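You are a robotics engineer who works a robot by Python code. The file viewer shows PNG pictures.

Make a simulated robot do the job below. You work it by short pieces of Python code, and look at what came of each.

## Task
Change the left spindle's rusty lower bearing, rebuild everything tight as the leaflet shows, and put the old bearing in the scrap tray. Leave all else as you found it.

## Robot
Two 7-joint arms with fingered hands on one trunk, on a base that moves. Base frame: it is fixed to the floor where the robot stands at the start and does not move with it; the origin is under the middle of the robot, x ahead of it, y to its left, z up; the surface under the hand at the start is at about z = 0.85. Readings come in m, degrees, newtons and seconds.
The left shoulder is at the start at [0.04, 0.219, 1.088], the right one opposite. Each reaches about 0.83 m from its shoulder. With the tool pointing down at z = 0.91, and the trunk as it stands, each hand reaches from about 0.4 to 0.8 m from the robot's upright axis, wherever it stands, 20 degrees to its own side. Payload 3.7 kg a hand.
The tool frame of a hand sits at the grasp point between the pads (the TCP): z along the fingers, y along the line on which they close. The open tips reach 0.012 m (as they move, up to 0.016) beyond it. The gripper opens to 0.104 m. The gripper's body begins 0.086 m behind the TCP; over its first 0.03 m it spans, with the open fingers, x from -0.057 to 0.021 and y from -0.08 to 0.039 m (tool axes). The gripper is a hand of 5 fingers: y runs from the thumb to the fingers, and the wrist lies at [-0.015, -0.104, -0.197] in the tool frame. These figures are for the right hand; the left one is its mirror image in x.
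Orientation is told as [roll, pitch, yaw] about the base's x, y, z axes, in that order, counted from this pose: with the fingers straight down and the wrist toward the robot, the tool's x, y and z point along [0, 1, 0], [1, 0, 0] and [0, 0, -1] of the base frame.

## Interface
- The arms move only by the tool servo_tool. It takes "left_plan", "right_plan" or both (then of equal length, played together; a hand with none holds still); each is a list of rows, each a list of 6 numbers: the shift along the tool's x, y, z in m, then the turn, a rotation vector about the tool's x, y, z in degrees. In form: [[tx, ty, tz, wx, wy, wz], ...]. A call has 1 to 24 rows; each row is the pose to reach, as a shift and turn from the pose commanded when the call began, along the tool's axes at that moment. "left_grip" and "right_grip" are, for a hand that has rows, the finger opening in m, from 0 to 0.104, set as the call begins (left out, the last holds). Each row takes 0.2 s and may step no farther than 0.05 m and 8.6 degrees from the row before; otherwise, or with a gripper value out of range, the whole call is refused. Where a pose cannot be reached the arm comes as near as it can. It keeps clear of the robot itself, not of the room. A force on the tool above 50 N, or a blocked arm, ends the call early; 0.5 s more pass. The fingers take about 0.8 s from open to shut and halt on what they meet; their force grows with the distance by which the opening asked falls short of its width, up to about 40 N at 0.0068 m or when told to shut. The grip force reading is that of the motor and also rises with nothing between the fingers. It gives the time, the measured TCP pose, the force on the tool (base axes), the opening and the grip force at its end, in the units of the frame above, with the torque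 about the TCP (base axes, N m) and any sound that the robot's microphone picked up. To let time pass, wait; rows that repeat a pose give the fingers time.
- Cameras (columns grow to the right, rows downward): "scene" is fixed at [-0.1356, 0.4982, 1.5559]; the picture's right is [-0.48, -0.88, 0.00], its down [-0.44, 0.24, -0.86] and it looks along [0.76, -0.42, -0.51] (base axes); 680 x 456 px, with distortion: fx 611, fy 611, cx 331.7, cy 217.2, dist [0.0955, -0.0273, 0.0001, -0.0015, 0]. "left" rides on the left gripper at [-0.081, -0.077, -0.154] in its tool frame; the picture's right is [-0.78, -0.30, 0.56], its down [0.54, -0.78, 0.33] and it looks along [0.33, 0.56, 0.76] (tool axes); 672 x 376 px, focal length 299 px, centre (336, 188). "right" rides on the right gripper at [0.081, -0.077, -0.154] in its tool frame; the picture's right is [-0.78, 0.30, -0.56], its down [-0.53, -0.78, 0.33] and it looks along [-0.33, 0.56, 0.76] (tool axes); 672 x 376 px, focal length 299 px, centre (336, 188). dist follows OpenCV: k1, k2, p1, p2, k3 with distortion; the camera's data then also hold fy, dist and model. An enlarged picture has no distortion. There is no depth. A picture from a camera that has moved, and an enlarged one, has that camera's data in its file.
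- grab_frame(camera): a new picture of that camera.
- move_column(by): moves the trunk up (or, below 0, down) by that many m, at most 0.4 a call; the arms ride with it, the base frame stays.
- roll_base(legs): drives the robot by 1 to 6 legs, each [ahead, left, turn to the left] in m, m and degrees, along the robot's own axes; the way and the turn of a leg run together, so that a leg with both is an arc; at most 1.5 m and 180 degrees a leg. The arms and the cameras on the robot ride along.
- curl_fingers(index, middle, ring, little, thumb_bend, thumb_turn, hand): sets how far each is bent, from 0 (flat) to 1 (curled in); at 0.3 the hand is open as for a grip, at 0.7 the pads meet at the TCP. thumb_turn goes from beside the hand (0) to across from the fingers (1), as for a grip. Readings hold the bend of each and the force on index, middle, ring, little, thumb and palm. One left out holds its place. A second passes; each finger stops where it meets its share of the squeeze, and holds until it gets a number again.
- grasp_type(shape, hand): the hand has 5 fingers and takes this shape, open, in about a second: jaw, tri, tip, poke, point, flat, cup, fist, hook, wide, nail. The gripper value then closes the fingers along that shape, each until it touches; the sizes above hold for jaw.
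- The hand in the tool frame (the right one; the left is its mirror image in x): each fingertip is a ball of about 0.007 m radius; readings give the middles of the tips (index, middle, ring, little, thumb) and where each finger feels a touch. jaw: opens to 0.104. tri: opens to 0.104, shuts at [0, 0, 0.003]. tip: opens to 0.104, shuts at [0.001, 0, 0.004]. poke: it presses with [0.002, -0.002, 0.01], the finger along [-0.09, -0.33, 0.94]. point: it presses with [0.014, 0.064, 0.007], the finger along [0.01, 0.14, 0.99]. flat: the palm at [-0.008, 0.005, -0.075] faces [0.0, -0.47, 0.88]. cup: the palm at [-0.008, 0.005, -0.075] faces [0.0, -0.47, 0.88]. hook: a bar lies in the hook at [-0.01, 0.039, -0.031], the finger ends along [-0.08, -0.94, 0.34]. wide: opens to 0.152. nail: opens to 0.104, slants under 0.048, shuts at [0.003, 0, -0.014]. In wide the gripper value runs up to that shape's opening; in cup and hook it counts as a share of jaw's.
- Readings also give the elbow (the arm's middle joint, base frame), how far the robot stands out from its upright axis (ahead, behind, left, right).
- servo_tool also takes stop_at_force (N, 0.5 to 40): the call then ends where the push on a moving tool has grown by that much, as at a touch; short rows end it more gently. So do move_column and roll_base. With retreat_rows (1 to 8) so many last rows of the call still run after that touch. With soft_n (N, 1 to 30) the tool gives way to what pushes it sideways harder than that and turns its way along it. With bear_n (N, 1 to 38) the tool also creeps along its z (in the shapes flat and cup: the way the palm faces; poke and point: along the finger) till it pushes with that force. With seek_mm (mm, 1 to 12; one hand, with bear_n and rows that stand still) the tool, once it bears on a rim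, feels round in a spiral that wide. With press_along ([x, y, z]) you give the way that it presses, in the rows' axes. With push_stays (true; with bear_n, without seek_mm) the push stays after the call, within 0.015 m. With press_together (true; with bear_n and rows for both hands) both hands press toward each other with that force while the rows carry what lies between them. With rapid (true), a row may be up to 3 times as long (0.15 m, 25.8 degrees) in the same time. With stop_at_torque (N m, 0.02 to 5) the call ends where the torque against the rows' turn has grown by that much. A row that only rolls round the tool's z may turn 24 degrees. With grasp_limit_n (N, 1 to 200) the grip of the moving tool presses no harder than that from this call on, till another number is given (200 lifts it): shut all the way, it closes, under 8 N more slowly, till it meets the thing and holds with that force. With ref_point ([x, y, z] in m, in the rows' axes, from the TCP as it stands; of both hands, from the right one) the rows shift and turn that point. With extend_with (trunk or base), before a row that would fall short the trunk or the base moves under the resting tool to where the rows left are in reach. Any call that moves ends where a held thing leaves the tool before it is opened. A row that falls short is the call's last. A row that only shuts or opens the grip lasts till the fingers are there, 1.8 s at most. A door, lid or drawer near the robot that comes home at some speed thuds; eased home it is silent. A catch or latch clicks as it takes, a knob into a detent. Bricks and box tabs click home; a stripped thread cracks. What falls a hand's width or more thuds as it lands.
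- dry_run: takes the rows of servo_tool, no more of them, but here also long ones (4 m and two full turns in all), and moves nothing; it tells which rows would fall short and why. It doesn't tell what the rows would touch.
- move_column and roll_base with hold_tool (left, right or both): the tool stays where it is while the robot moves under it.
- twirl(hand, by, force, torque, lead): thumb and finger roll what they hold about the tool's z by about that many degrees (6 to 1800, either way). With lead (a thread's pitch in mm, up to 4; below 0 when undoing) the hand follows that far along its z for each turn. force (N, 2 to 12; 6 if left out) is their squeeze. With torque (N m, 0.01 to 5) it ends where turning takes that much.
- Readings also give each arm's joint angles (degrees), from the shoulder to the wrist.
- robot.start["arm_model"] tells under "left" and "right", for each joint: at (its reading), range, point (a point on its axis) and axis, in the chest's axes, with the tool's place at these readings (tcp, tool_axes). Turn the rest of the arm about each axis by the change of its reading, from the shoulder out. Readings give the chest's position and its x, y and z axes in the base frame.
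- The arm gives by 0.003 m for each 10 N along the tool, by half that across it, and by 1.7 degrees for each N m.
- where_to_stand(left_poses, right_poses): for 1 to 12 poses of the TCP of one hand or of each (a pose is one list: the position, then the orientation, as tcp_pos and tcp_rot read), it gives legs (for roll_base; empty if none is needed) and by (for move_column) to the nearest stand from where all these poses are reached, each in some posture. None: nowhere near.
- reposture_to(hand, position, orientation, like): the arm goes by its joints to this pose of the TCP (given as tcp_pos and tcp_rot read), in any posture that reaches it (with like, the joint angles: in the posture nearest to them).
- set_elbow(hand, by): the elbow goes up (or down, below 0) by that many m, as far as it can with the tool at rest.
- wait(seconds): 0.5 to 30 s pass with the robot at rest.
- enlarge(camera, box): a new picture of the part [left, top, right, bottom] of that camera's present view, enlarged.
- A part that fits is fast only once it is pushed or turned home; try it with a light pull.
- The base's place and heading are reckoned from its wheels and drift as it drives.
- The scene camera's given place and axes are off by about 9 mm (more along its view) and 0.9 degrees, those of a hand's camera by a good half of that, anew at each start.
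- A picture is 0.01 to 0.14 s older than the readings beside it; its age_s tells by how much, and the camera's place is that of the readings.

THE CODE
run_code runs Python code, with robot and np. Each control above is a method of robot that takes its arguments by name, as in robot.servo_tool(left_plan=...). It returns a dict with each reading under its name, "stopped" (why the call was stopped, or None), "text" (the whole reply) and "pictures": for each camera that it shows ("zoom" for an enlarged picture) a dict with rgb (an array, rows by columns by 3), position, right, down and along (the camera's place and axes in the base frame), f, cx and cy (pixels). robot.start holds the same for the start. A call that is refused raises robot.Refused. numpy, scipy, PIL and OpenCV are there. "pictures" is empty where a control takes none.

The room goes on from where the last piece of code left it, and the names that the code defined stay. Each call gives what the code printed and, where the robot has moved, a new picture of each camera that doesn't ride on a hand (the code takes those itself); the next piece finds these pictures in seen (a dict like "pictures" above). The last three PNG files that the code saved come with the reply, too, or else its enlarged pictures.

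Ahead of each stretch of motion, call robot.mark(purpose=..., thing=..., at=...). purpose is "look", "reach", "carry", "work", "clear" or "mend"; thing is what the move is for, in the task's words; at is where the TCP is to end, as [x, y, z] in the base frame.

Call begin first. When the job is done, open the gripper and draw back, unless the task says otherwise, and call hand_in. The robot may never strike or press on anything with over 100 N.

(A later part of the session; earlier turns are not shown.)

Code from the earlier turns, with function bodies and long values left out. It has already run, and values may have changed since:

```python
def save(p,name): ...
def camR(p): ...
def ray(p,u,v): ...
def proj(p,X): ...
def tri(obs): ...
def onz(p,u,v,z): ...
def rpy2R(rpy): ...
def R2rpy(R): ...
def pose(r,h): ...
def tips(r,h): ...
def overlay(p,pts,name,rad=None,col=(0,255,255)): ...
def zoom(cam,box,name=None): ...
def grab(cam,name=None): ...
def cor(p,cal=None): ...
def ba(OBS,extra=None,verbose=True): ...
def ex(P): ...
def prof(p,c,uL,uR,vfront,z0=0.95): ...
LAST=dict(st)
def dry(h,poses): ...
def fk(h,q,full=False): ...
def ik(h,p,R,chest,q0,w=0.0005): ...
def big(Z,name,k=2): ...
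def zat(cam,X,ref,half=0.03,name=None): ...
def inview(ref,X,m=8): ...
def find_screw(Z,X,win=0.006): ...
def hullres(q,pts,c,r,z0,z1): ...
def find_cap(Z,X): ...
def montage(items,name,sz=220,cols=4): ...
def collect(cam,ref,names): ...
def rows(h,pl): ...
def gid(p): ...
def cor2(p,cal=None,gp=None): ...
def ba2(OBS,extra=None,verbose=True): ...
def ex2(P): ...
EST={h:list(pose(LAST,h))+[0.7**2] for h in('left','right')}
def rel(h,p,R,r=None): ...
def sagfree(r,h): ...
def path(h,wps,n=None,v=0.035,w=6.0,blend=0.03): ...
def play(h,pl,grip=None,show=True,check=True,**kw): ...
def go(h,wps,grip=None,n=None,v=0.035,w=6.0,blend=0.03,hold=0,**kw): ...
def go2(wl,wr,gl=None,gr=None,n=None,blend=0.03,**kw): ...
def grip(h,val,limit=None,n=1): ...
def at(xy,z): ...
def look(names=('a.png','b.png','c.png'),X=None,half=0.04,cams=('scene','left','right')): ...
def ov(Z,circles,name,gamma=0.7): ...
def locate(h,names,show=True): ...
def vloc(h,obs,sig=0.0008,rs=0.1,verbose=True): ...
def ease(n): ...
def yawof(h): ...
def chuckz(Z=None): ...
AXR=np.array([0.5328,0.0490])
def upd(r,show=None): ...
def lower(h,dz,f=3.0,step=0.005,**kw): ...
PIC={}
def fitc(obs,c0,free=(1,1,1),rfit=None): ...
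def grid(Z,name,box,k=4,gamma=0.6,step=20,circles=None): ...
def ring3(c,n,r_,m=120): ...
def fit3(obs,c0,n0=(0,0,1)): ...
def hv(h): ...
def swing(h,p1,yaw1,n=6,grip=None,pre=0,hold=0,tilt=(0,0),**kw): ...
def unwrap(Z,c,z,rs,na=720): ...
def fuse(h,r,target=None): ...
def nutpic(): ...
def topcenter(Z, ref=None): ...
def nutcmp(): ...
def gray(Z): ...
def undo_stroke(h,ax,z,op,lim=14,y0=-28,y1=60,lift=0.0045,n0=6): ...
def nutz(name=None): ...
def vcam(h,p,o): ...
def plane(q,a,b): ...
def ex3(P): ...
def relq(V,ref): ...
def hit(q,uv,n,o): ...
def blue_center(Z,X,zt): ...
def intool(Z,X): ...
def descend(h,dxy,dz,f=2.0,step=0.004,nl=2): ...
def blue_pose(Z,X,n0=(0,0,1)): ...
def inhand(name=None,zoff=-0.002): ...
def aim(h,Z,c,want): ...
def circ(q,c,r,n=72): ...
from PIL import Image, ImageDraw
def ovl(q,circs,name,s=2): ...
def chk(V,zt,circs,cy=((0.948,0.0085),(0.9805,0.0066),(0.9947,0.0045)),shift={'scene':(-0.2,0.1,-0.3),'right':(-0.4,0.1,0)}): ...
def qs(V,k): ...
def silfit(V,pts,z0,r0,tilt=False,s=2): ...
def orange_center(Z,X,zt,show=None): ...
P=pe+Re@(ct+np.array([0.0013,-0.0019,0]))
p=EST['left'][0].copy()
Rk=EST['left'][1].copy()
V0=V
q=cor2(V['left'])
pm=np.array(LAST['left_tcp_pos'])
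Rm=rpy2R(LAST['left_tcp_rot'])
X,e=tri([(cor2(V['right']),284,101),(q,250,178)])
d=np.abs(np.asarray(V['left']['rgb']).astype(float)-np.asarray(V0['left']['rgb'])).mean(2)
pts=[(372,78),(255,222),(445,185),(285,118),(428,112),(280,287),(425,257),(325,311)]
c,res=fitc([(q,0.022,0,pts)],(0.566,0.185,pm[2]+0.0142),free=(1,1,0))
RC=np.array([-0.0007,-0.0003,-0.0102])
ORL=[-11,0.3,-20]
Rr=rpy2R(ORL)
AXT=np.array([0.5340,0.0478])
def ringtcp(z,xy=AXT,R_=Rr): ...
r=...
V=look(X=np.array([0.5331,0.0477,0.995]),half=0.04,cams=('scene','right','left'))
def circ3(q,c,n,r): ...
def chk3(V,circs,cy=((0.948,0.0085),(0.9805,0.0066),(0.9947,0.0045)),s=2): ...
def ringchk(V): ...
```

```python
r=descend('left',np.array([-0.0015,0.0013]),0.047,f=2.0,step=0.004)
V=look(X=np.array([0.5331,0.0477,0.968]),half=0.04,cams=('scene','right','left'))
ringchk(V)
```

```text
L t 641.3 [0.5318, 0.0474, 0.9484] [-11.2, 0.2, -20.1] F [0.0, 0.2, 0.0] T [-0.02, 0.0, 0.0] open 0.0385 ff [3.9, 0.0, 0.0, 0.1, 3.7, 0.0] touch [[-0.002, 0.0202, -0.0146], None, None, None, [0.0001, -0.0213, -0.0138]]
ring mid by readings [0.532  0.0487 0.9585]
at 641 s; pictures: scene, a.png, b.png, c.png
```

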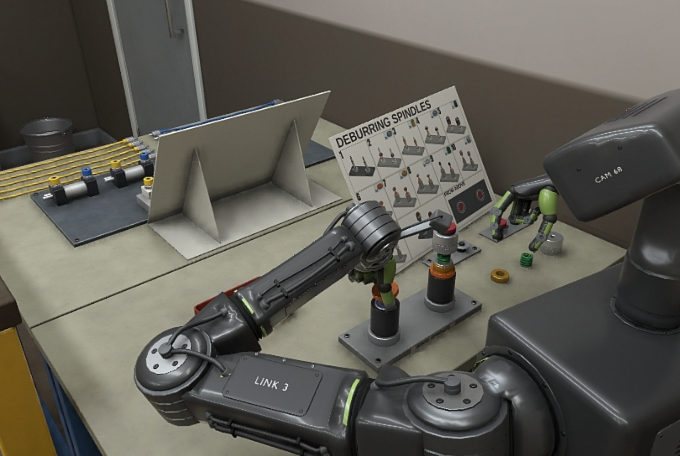

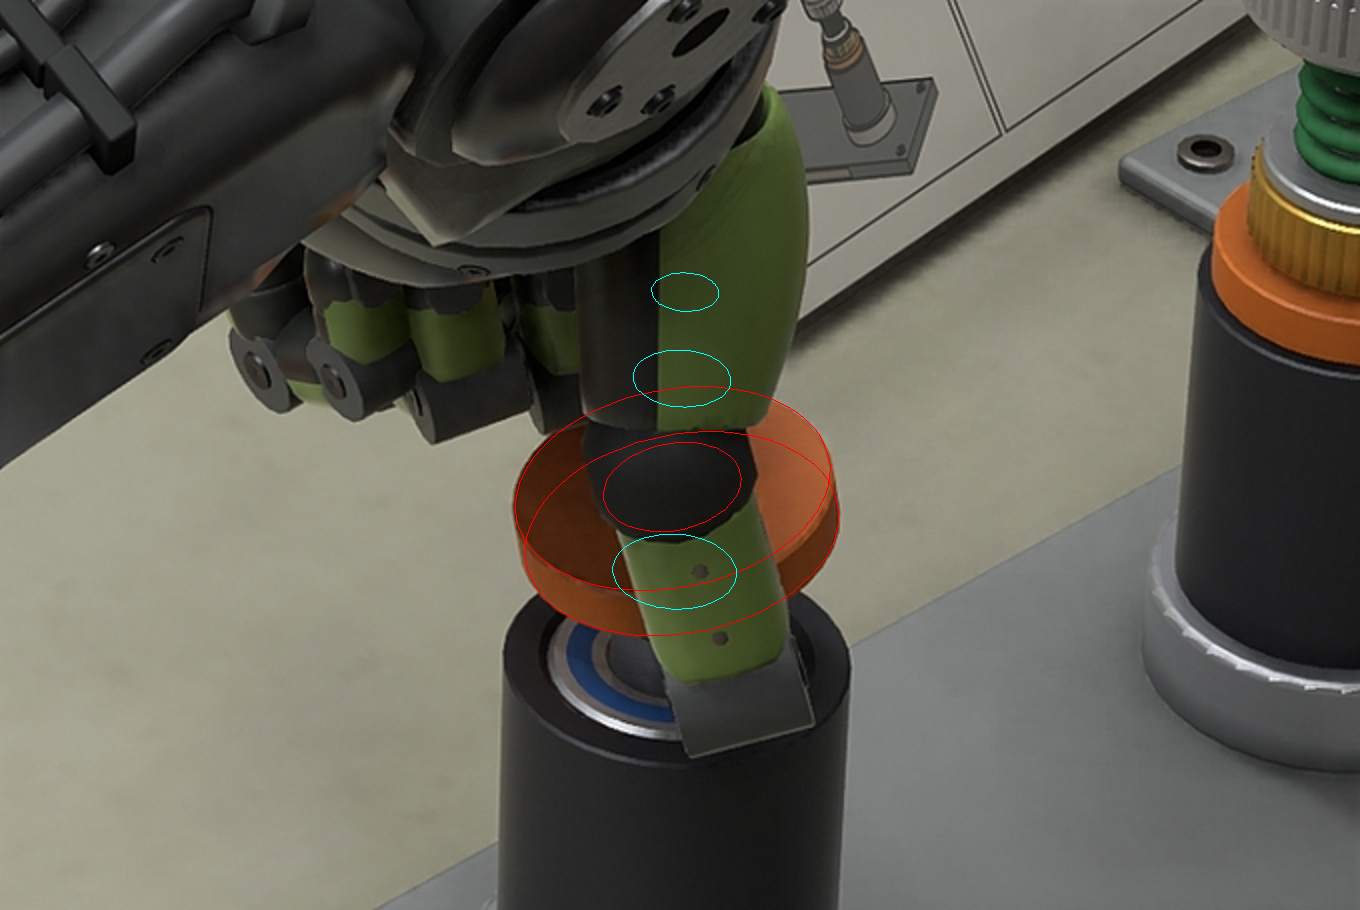

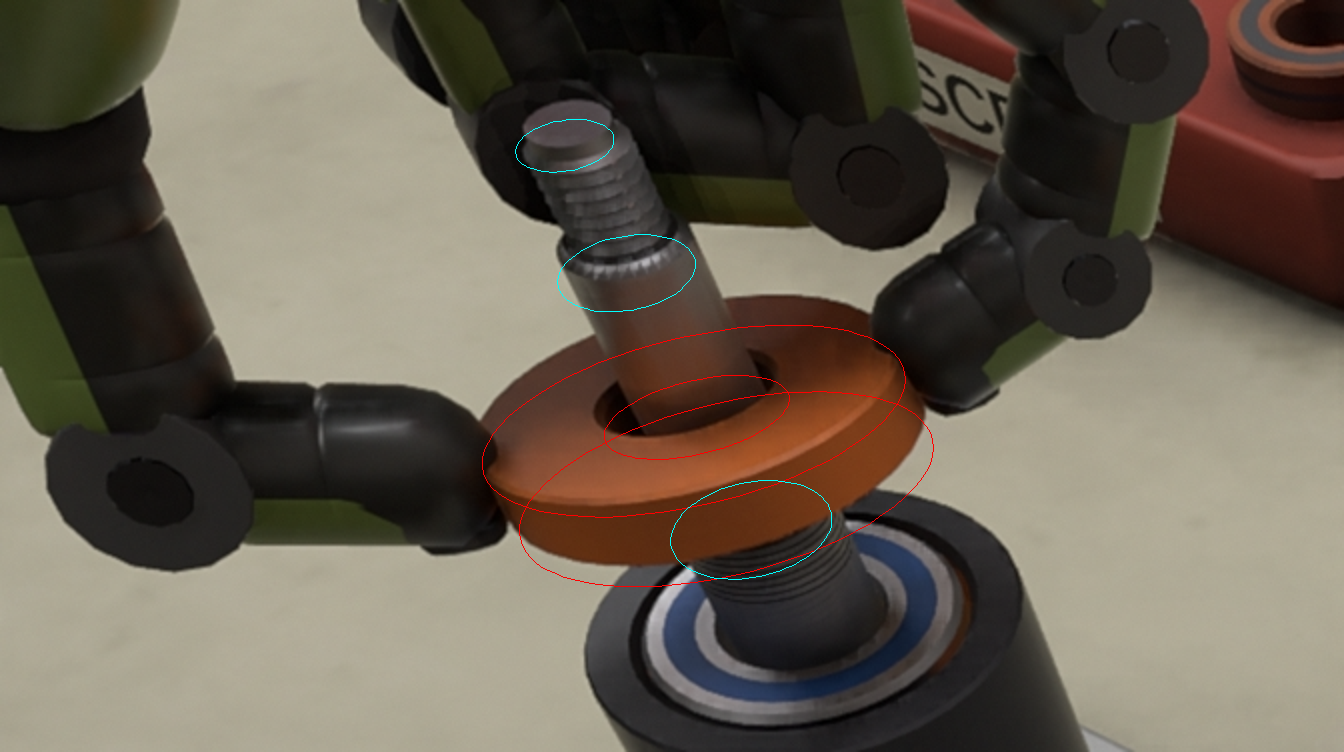

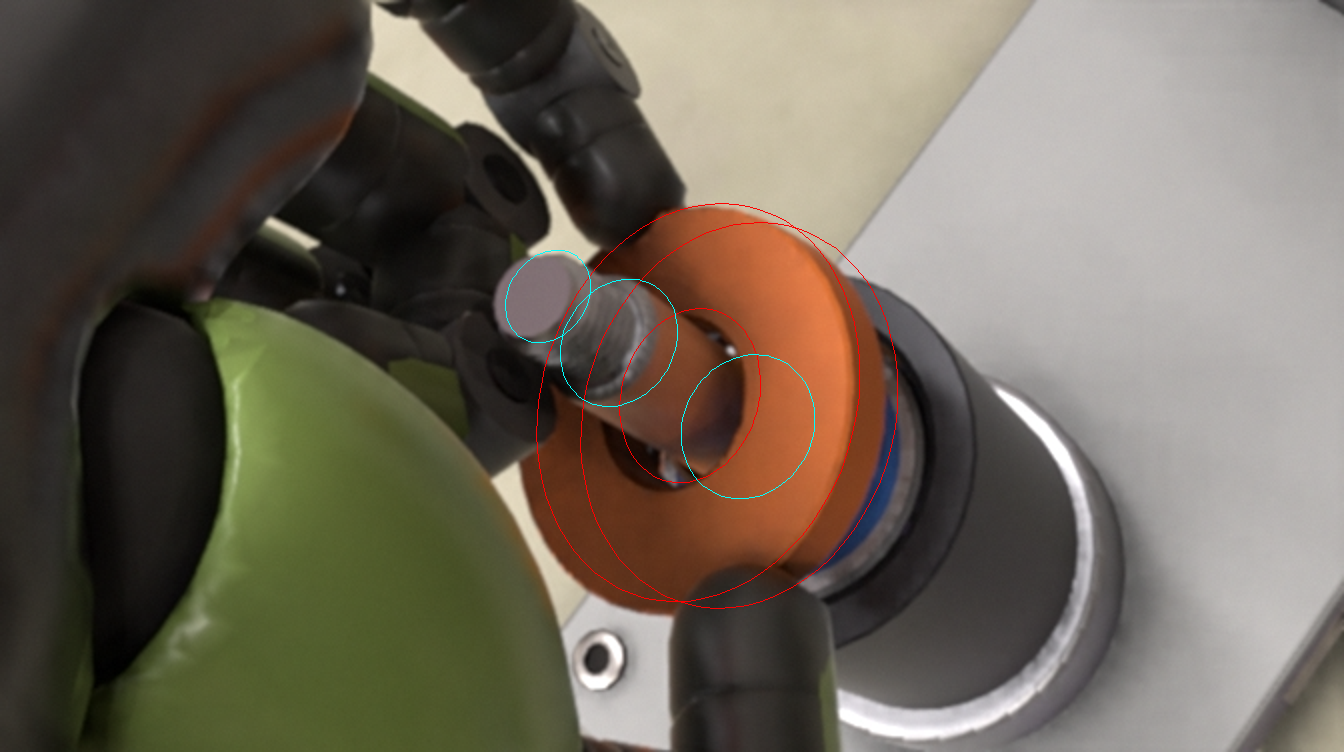

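```python
r=descend('left',np.array([0.0007,-0.0001]),0.022,f=2.5,step=0.002)
V=look(X=np.array([0.5331,0.0477,0.955]),half=0.04,cams=('scene','right','left'))
```

```text
L t 643.7 [0.5323, 0.0479, 0.9347] [-11.1, 0.2, -20.1] F [-1.0, -1.4, -0.4] T [0.05, -0.01, 0.0] open 0.0384 ff [3.7, 0.0, 0.0, 0.0, 4.1, 0.0] touch [[-0.0015, 0.0214, -0.0143], None, None, None, [-0.0017, -0.0212, -0.0143]]
STOPPED: stopped in row 9 (left hand): the force on the tool changed by as much as was asked; the commanded pose now lies on the row's line, as far along as th
at 644 s; pictures: scene, a.png, b.png, c.png
```

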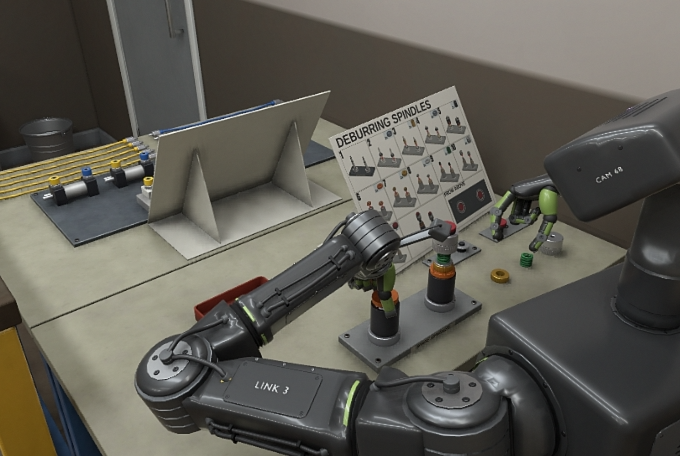

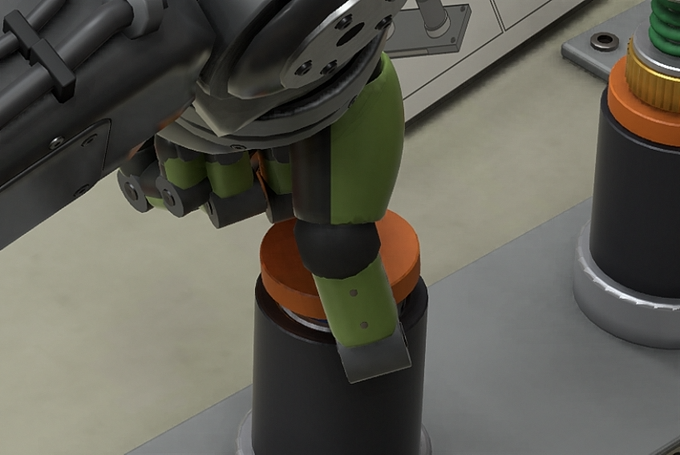

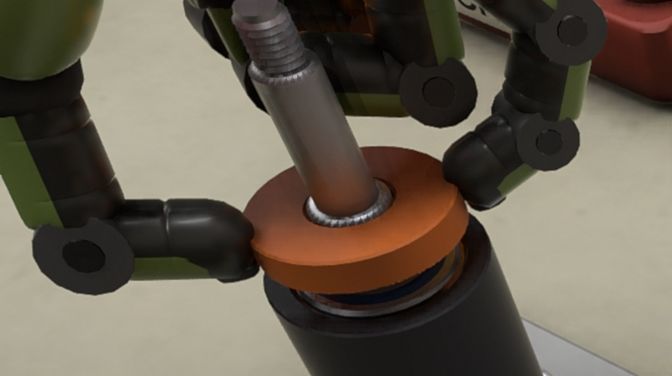

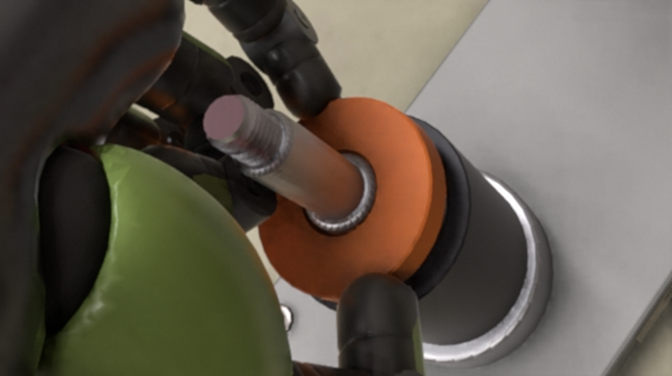

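```python
r=descend('left',np.array([-0.0003,-0.0006]),0.010,f=3.0,step=0.002,nl=1)
V=look(X=np.array([0.5331,0.0477,0.95]),half=0.04,cams=('scene','right','left'))
```

```text
L t 645.4 [0.5328, 0.0468, 0.9283] [-11.1, 0.2, -20.1] F [-1.4, -1.3, 0.8] T [0.0, 0.0, 0.0] open 0.0384 ff [3.7, 0.1, 0.0, 0.1, 5.1, 0.0] touch [[-0.0017, 0.0209, -0.0147], None, None, None, [0.0, -0.0227, -0.0146]]
STOPPED: stopped in row 5 (left hand): the force on the tool changed by as much as was asked; the commanded pose now lies on the row's line, as far along as th
at 645 s; pictures: scene, a.png, b.png, c.png
```

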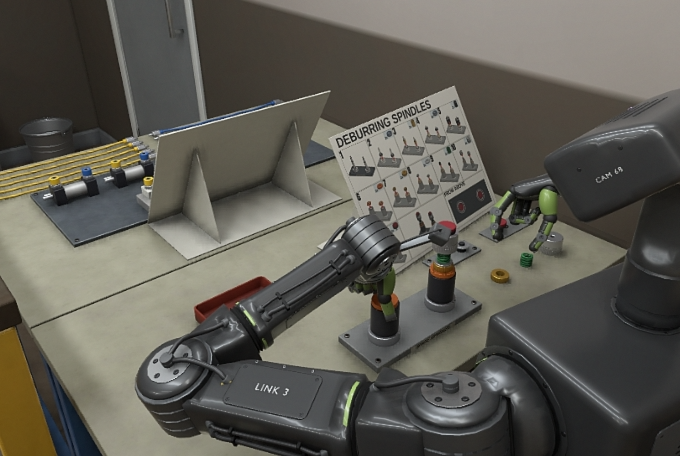

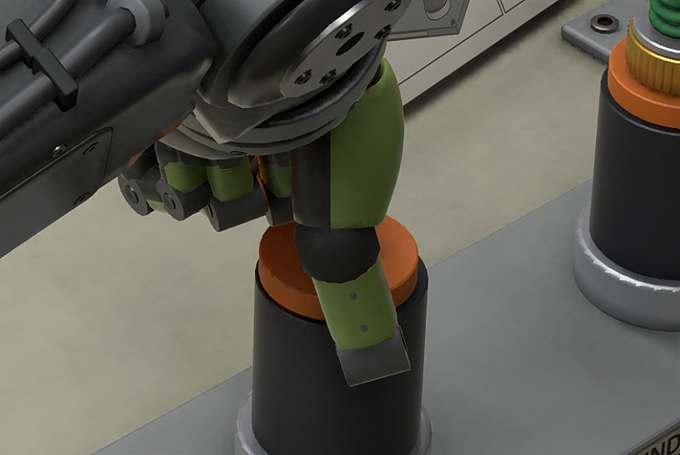

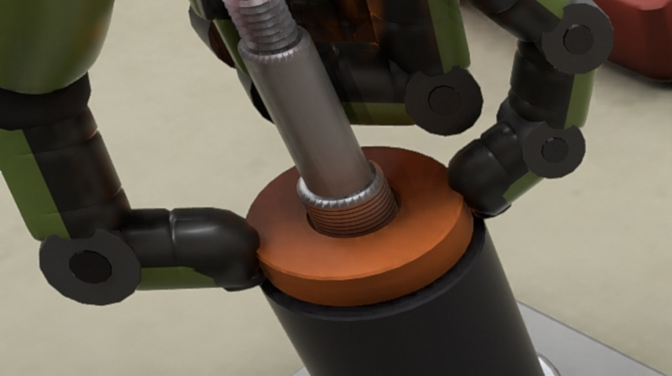

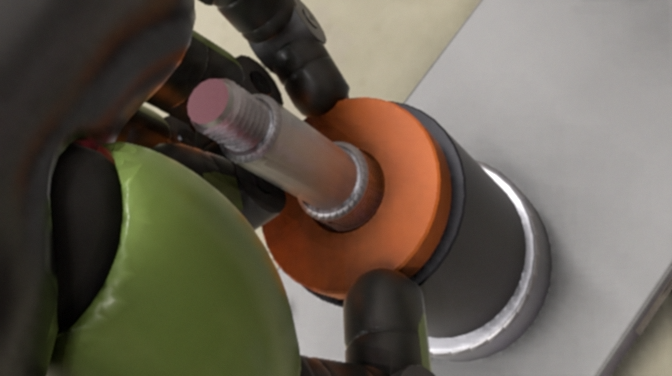

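```python
robot.mark(purpose='clear',thing='orange ring',at=[0.55,0.27,1.03])
p=EST['left'][0].copy(); Rk=EST['left'][1].copy(); sd=np.array([0.34,0.94,0])
r=play('left',[(p+[0,0,0.0005],Rk),(p+0.001*sd+[0,0,0.0015],Rk),(p+0.003*sd+[0,0,0.003],Rk),(p+0.004*sd+[0,0,0.004],Rk)],grip=0.052)
print(r['left_fingertips'])
V=look(X=np.array([0.5331,0.0477,0.95]),half=0.04,cams=('right','left'))
```

```text
L t 647.2 [0.5329, 0.0509, 0.9307] [-11.1, 0.2, -20.1] F [-0.2, 0.5, -0.4] T [-0.01, -0.02, 0.0] open 0.0522 ff [0.0, 0.0, 0.0, 0.0, 0.0, 0.0] touch None
[[-0.0002, 0.0327, -0.0102], [0.0096, -0.0042, -0.0466], [0.0249, -0.008, -0.0569], [0.0362, -0.009, -0.0627], [0.0006, -0.0338, -0.0127]]
at 647 s; pictures: scene, a.png, b.png
```

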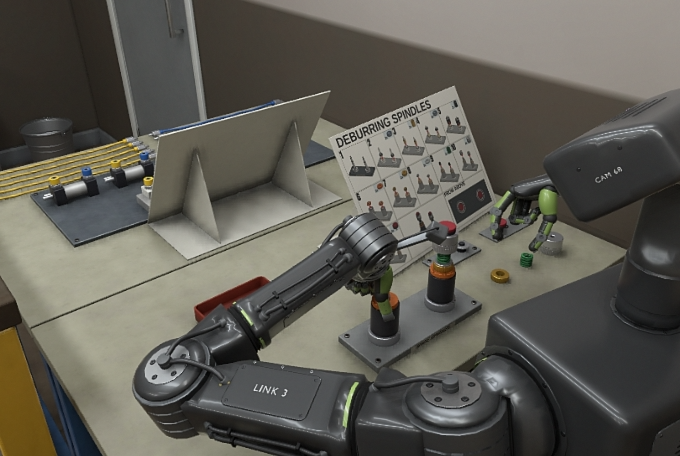

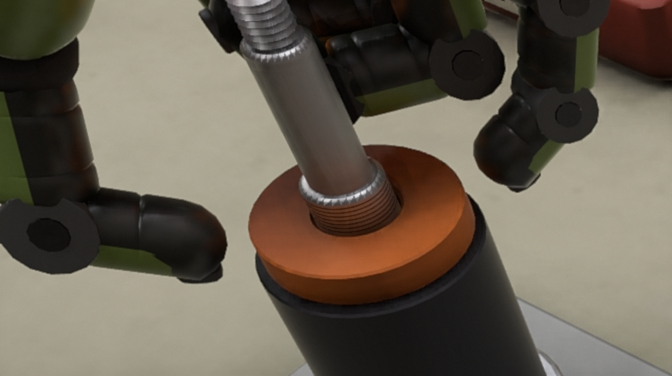

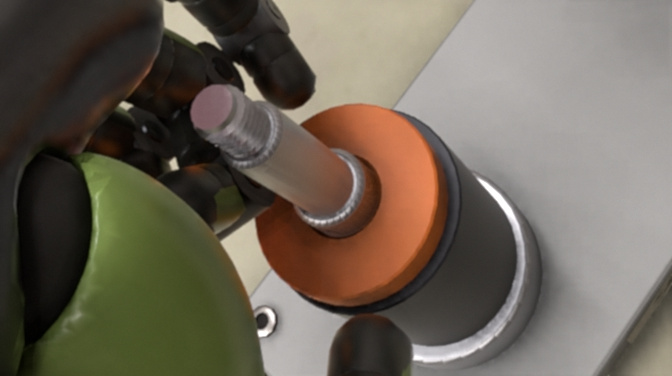

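```python
robot.mark(purpose='reach',thing='brass nut',at=[0.5754,-0.2502,0.8624])
p=EST['left'][0].copy(); Rk=EST['left'][1].copy()
wl=[(p+0.014*sd+[0,0,0.025],Rk),(p+0.06*sd+[0,0,0.065],[-15,0,-21]),(np.array([0.55,0.27,1.03]),[-27,0,-25])]
wr=[(np.array([0.565,-0.243,0.95]),[8,0,14]),(np.array([0.5754,-0.2502,0.892]),[0,0,12])]
r=go2(wl,wr,gr=0.052,n=14,blend=0.015)
print(r['right_fingertips'])
V=look(X=np.array([0.5754,-0.2502,0.862]),half=0.04,cams=('right','scene'))
Z=zat('scene',np.array([0.545,-0.02,0.94]),grab('scene'),0.09,'c.png')
```

```text
L t 651.0 [0.5493, 0.2701, 1.0297] [-27.0, 0.1, -25.0] F [0.6, 0.1, -0.1] T [-0.01, 0.03, -0.03] open 0.0522 ff [0.0, 0.0, 0.0, 0.0, 0.0, 0.0] touch None
R t 651.0 [0.5745, -0.2526, 0.8921] [0.0, 0.1, 12.1] F [-0.1, -1.1, -0.6] T [-0.03, 0.0, -0.01] open 0.0513 ff [0.1, 0.1, 0.0, 0.0, 0.1, 0.0] touch None
[[0.0094, 0.0332, 0.0039], [-0.0086, 0.0336, 0.0044], [-0.0254, -0.0069, -0.0556], [-0.0358, -0.0096, -0.061], [0.0002, -0.0339, 0.003]]
at 651 s; pictures: scene, a.png, b.png, c.png
```

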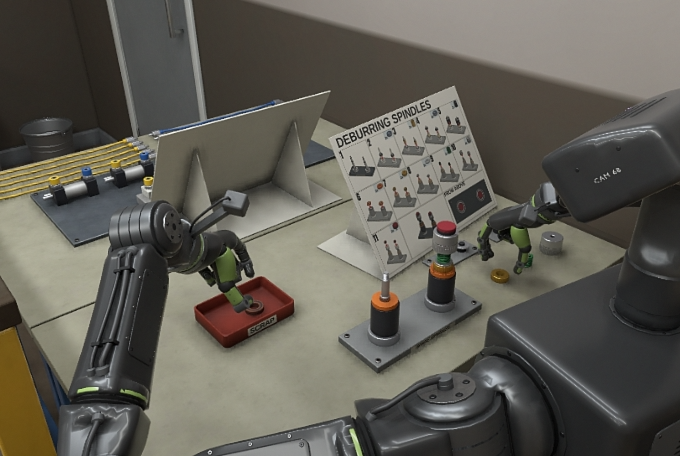

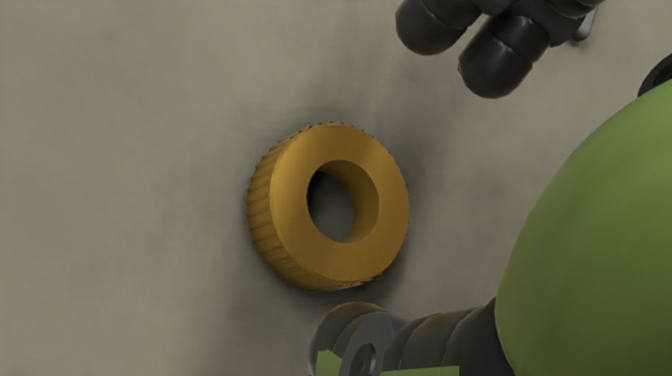

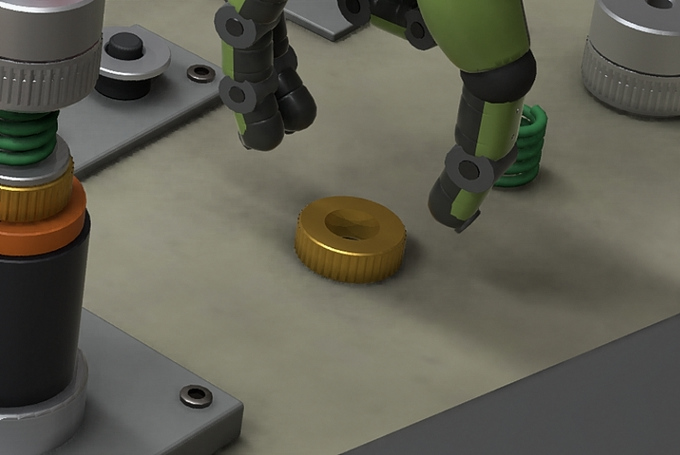

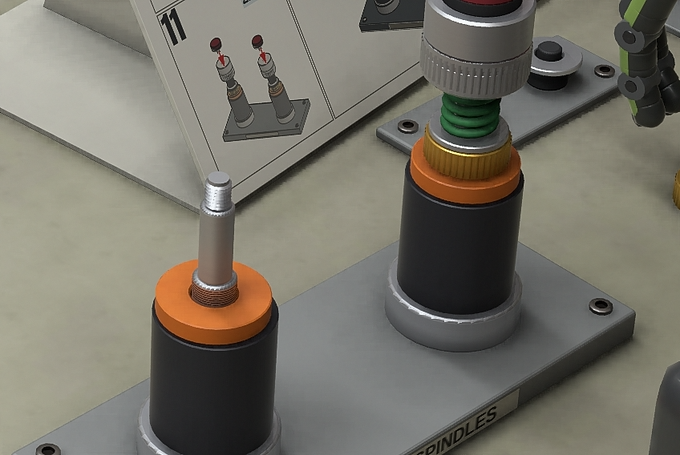

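```python
q=cor2(V['right'])
pts=[(338,160),(307,195),(348,243),(379,207),(315,171),(366,173),(318,227),(372,232)]
c,res=fitc([(q,0.0085,0,pts)],(0.5754,-0.2502,0.862),free=(1,1,0)); print(c,res,intool(V['right'],c))
Zr=PIC['nut_in_hand']; print(Zr.keys()); save(Zr,'a.png')
print(EST['right'][0])
```

```text
[ 0.5744 -0.2532  0.862 ] [0.4 0.4 0.4 0.3 0.6 0.2 0.1 0.7] [-0.0009  0.0009  0.0284]
dict_keys(['position', 'right', 'down', 'along', 'f', 'cx', 'cy', 'age_s', 'rgb', 'cam'])
[ 0.5749 -0.2514  0.8921]
at 651 s; pictures: a.png
```

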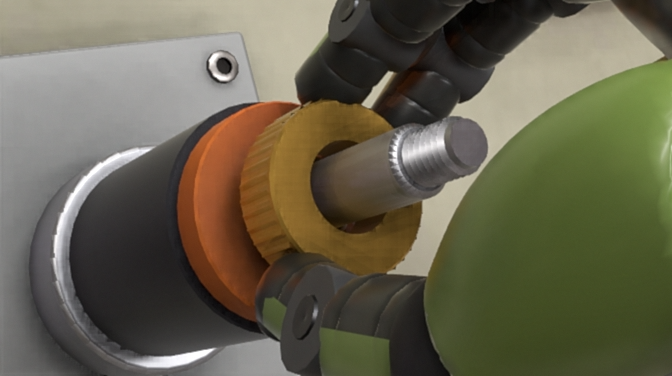

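```python
r=descend('right',np.array([0.0002,0.0016]),0.033,f=2.0,step=0.005)
r=grip('right',0.0,limit=12)
robot.mark(purpose='carry',thing='brass nut onto the left spindle shaft',at=[0.5328,0.049,0.96])
p=EST['right'][0].copy(); Rk=EST['right'][1].copy()
r=play('right',[(p+[0,0,z],Rk) for z in (0.003,0.009,0.02)])
V=look(X=np.array(LAST['right_tcp_pos']),half=0.035,cams=('right','scene'))
```

```text
R t 653.1 [0.574, -0.251, 0.8618] [0.0, 0.1, 12.1] F [0.7, 0.8, 1.0] T [0.01, -0.06, -0.02] open 0.0516 ff [0.4, 0.3, 0.0, 0.0, 0.0, 0.0] touch [[0.0133, 0.0351, 0.0123], [-0.0134, 0.0322, 0.0125], None, None, None]
STOPPED: stopped in row 7 (right hand): the force on the tool changed by as much as was asked; the commanded pose now lies on the row's line, as far along as t
R t 655.0 [0.5739, -0.2511, 0.8619] [0.0, 0.1, 12.1] F [0.39, 0.23, 1.09] T [0.02, -0.02, -0.01] open 0.0249 ff [5.0, 5.3, 0.0, 0.0, 10.0, 0.0] touch [[0.0078, 0.014, 0.0039], [-0.0066, 0.0149, 0.004], None, None, [-0.0002, -0.0171, 0.0024]]
  tips [0.0082, 0.0182, 0.0039] [0.0002, -0.0222, 0.0032]
R t 656.1 [0.5733, -0.2492, 0.8817] [0.0, 0.1, 12.1] F [0.0, -0.4, -0.7] T [-0.03, 0.01, -0.04] open 0.025 ff [5.6, 5.7, 0.1, 0.0, 11.3, 0.1] touch [[0.0076, 0.0139, 0.0038], [-0.0072, 0.0157, 0.0048], None, None, [-0.0006, -0.0163, 0.0033]]
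at 656 s; pictures: scene, a.png, b.png
```

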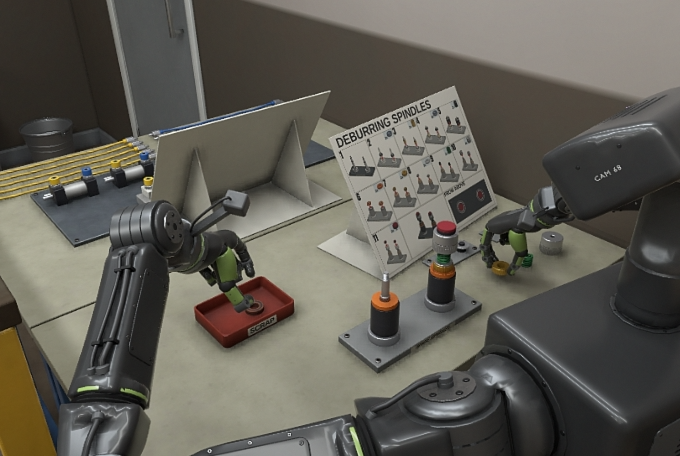

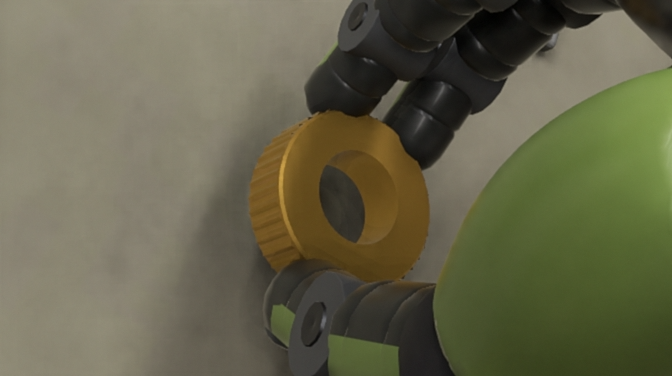

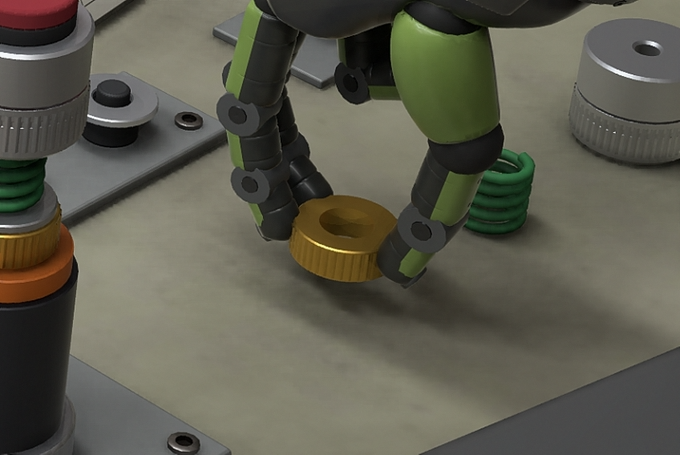

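```python
O60=[0,0,60]
r=go('right',[(np.array([0.572,-0.245,1.03]),[0,0,20]),(np.array([0.562,-0.17,1.082]),[0,0,32]),(np.array([0.542,-0.02,1.08]),[0,0,50]),(at(AXR,1.055),O60),(at(AXR,1.012),O60)],v=0.032,blend=0.02,hold=1)
V=look(X=np.array([0.5331,0.0477,0.99]),half=0.04,cams=('scene','left','right'))
SHIFT={'scene':(-0.2,0.1,-0.3)}
zt=LAST['right_tcp_pos'][2]
chk(V,zt,[(0,0.0172),(-0.012,0.0172),(0,0.0088)])
```

```text
R t 660.7 [0.5334, 0.0493, 1.0126] [0.0, 0.2, 60.0] F [0.8, 0.2, -0.8] T [0.0, 0.01, 0.02] open 0.0249 ff [5.6, 6.1, 0.0, 0.0, 11.2, 0.0] touch [[0.0055, 0.0135, 0.0035], [-0.0071, 0.015, 0.0041], None, None, [-0.0016, -0.0165, 0.0028]]
at 661 s; pictures: scene, a.png, b.png, c.png
```

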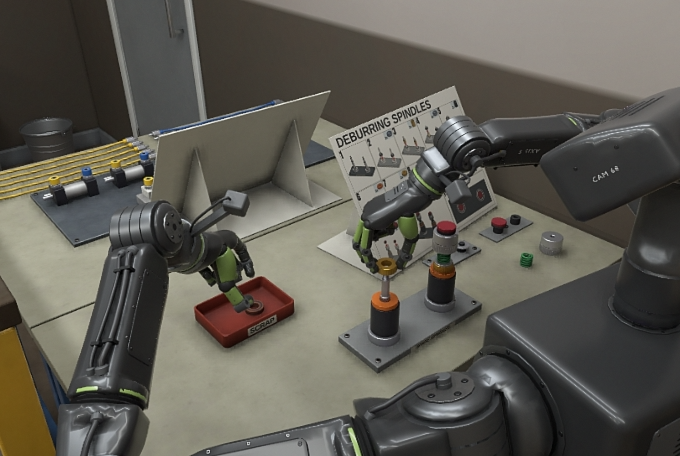

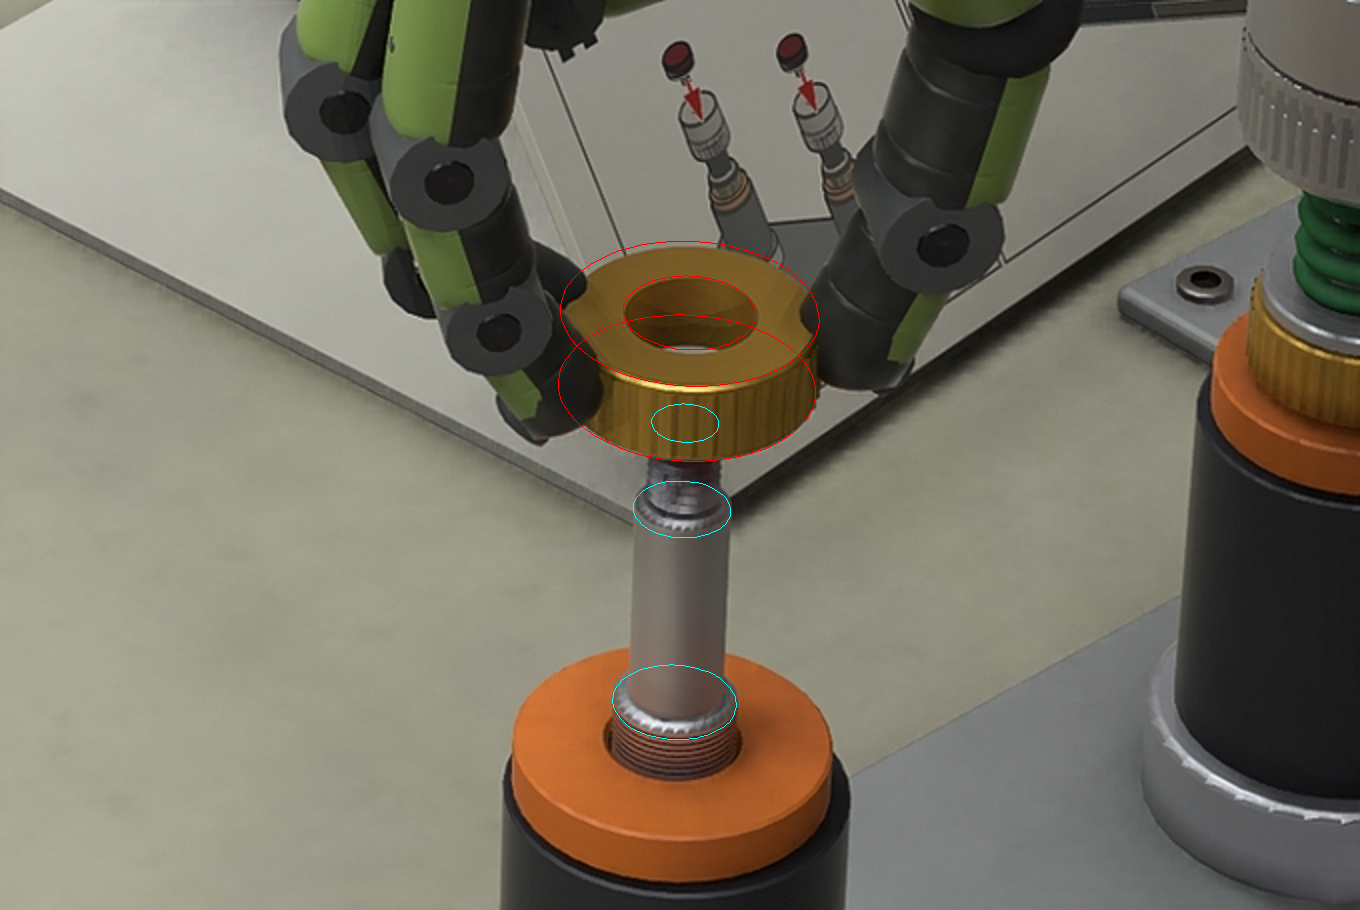

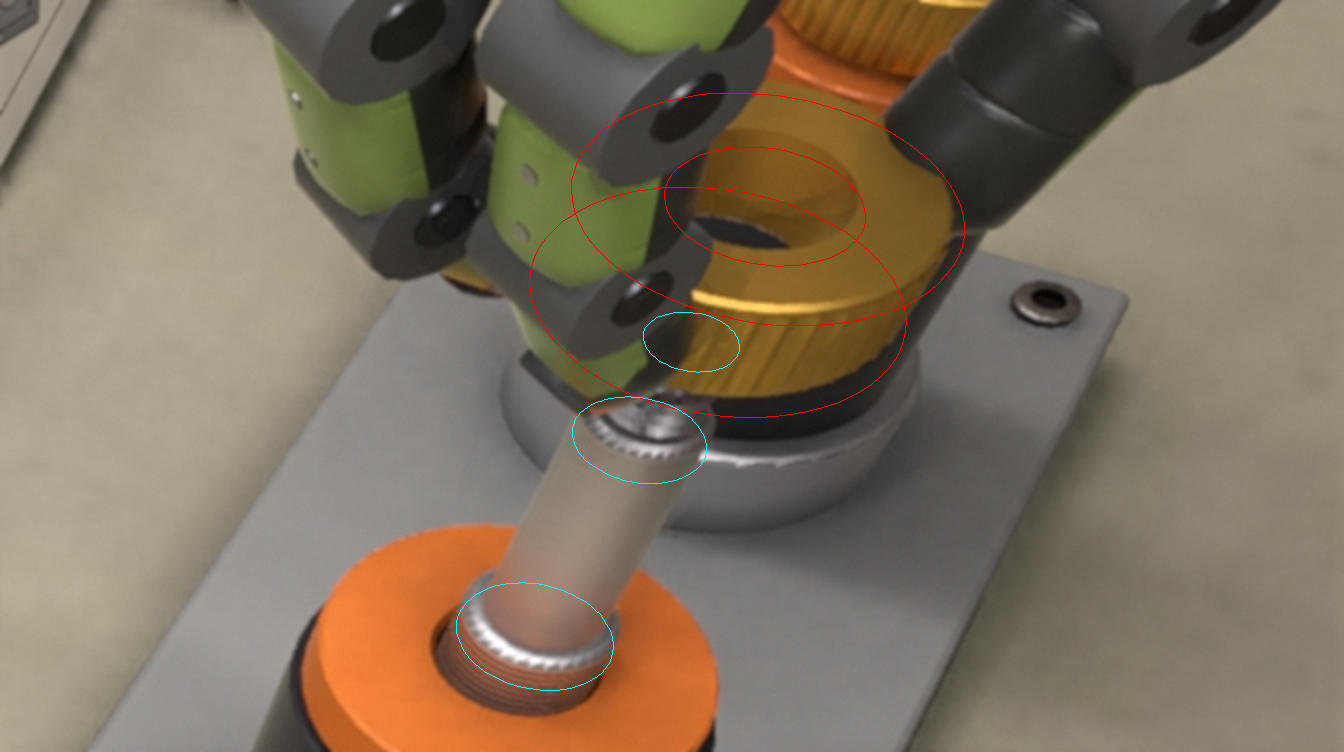

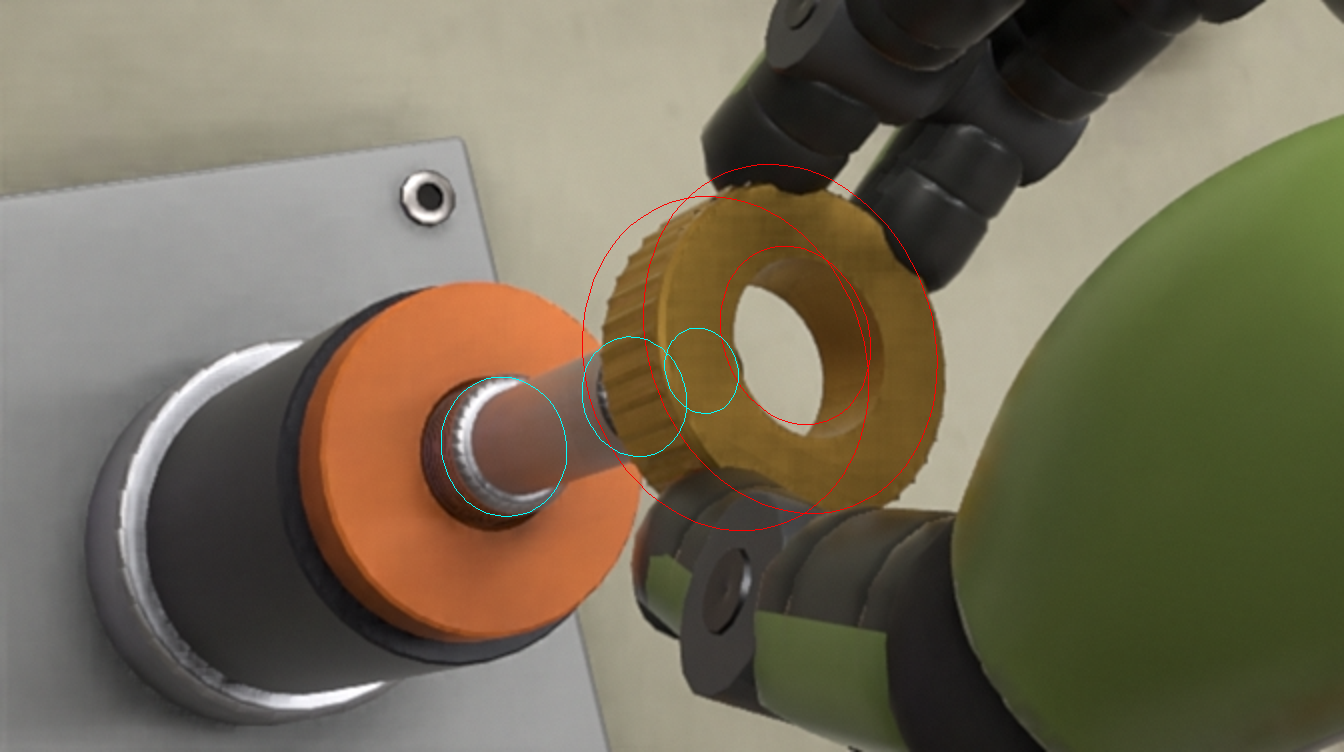

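```python
r=descend('right',np.array([-0.0009,0.0011]),0.046,f=2.5,step=0.005)
V=look(X=np.array([0.5331,0.0477,0.965]),half=0.04,cams=('scene','left','right'))
zt=LAST['right_tcp_pos'][2]
chk(V,zt,[(0,0.0172),(-0.012,0.0172),(0,0.0088)]); print(EST['right'][0])
```

```text
R t 663.1 [0.5338, 0.049, 0.9658] [0.1, 0.2, 60.0] F [-0.4, -0.1, -0.9] T [0.0, -0.03, 0.03] open 0.025 ff [5.9, 5.3, 0.0, 0.0, 11.0, 0.0] touch [[0.0072, 0.0139, 0.0046], [-0.0064, 0.015, 0.0041], None, None, [0.0003, -0.0168, 0.0029]]
[0.5323 0.05   0.9661]
at 663 s; pictures: scene, a.png, b.png, c.png
```

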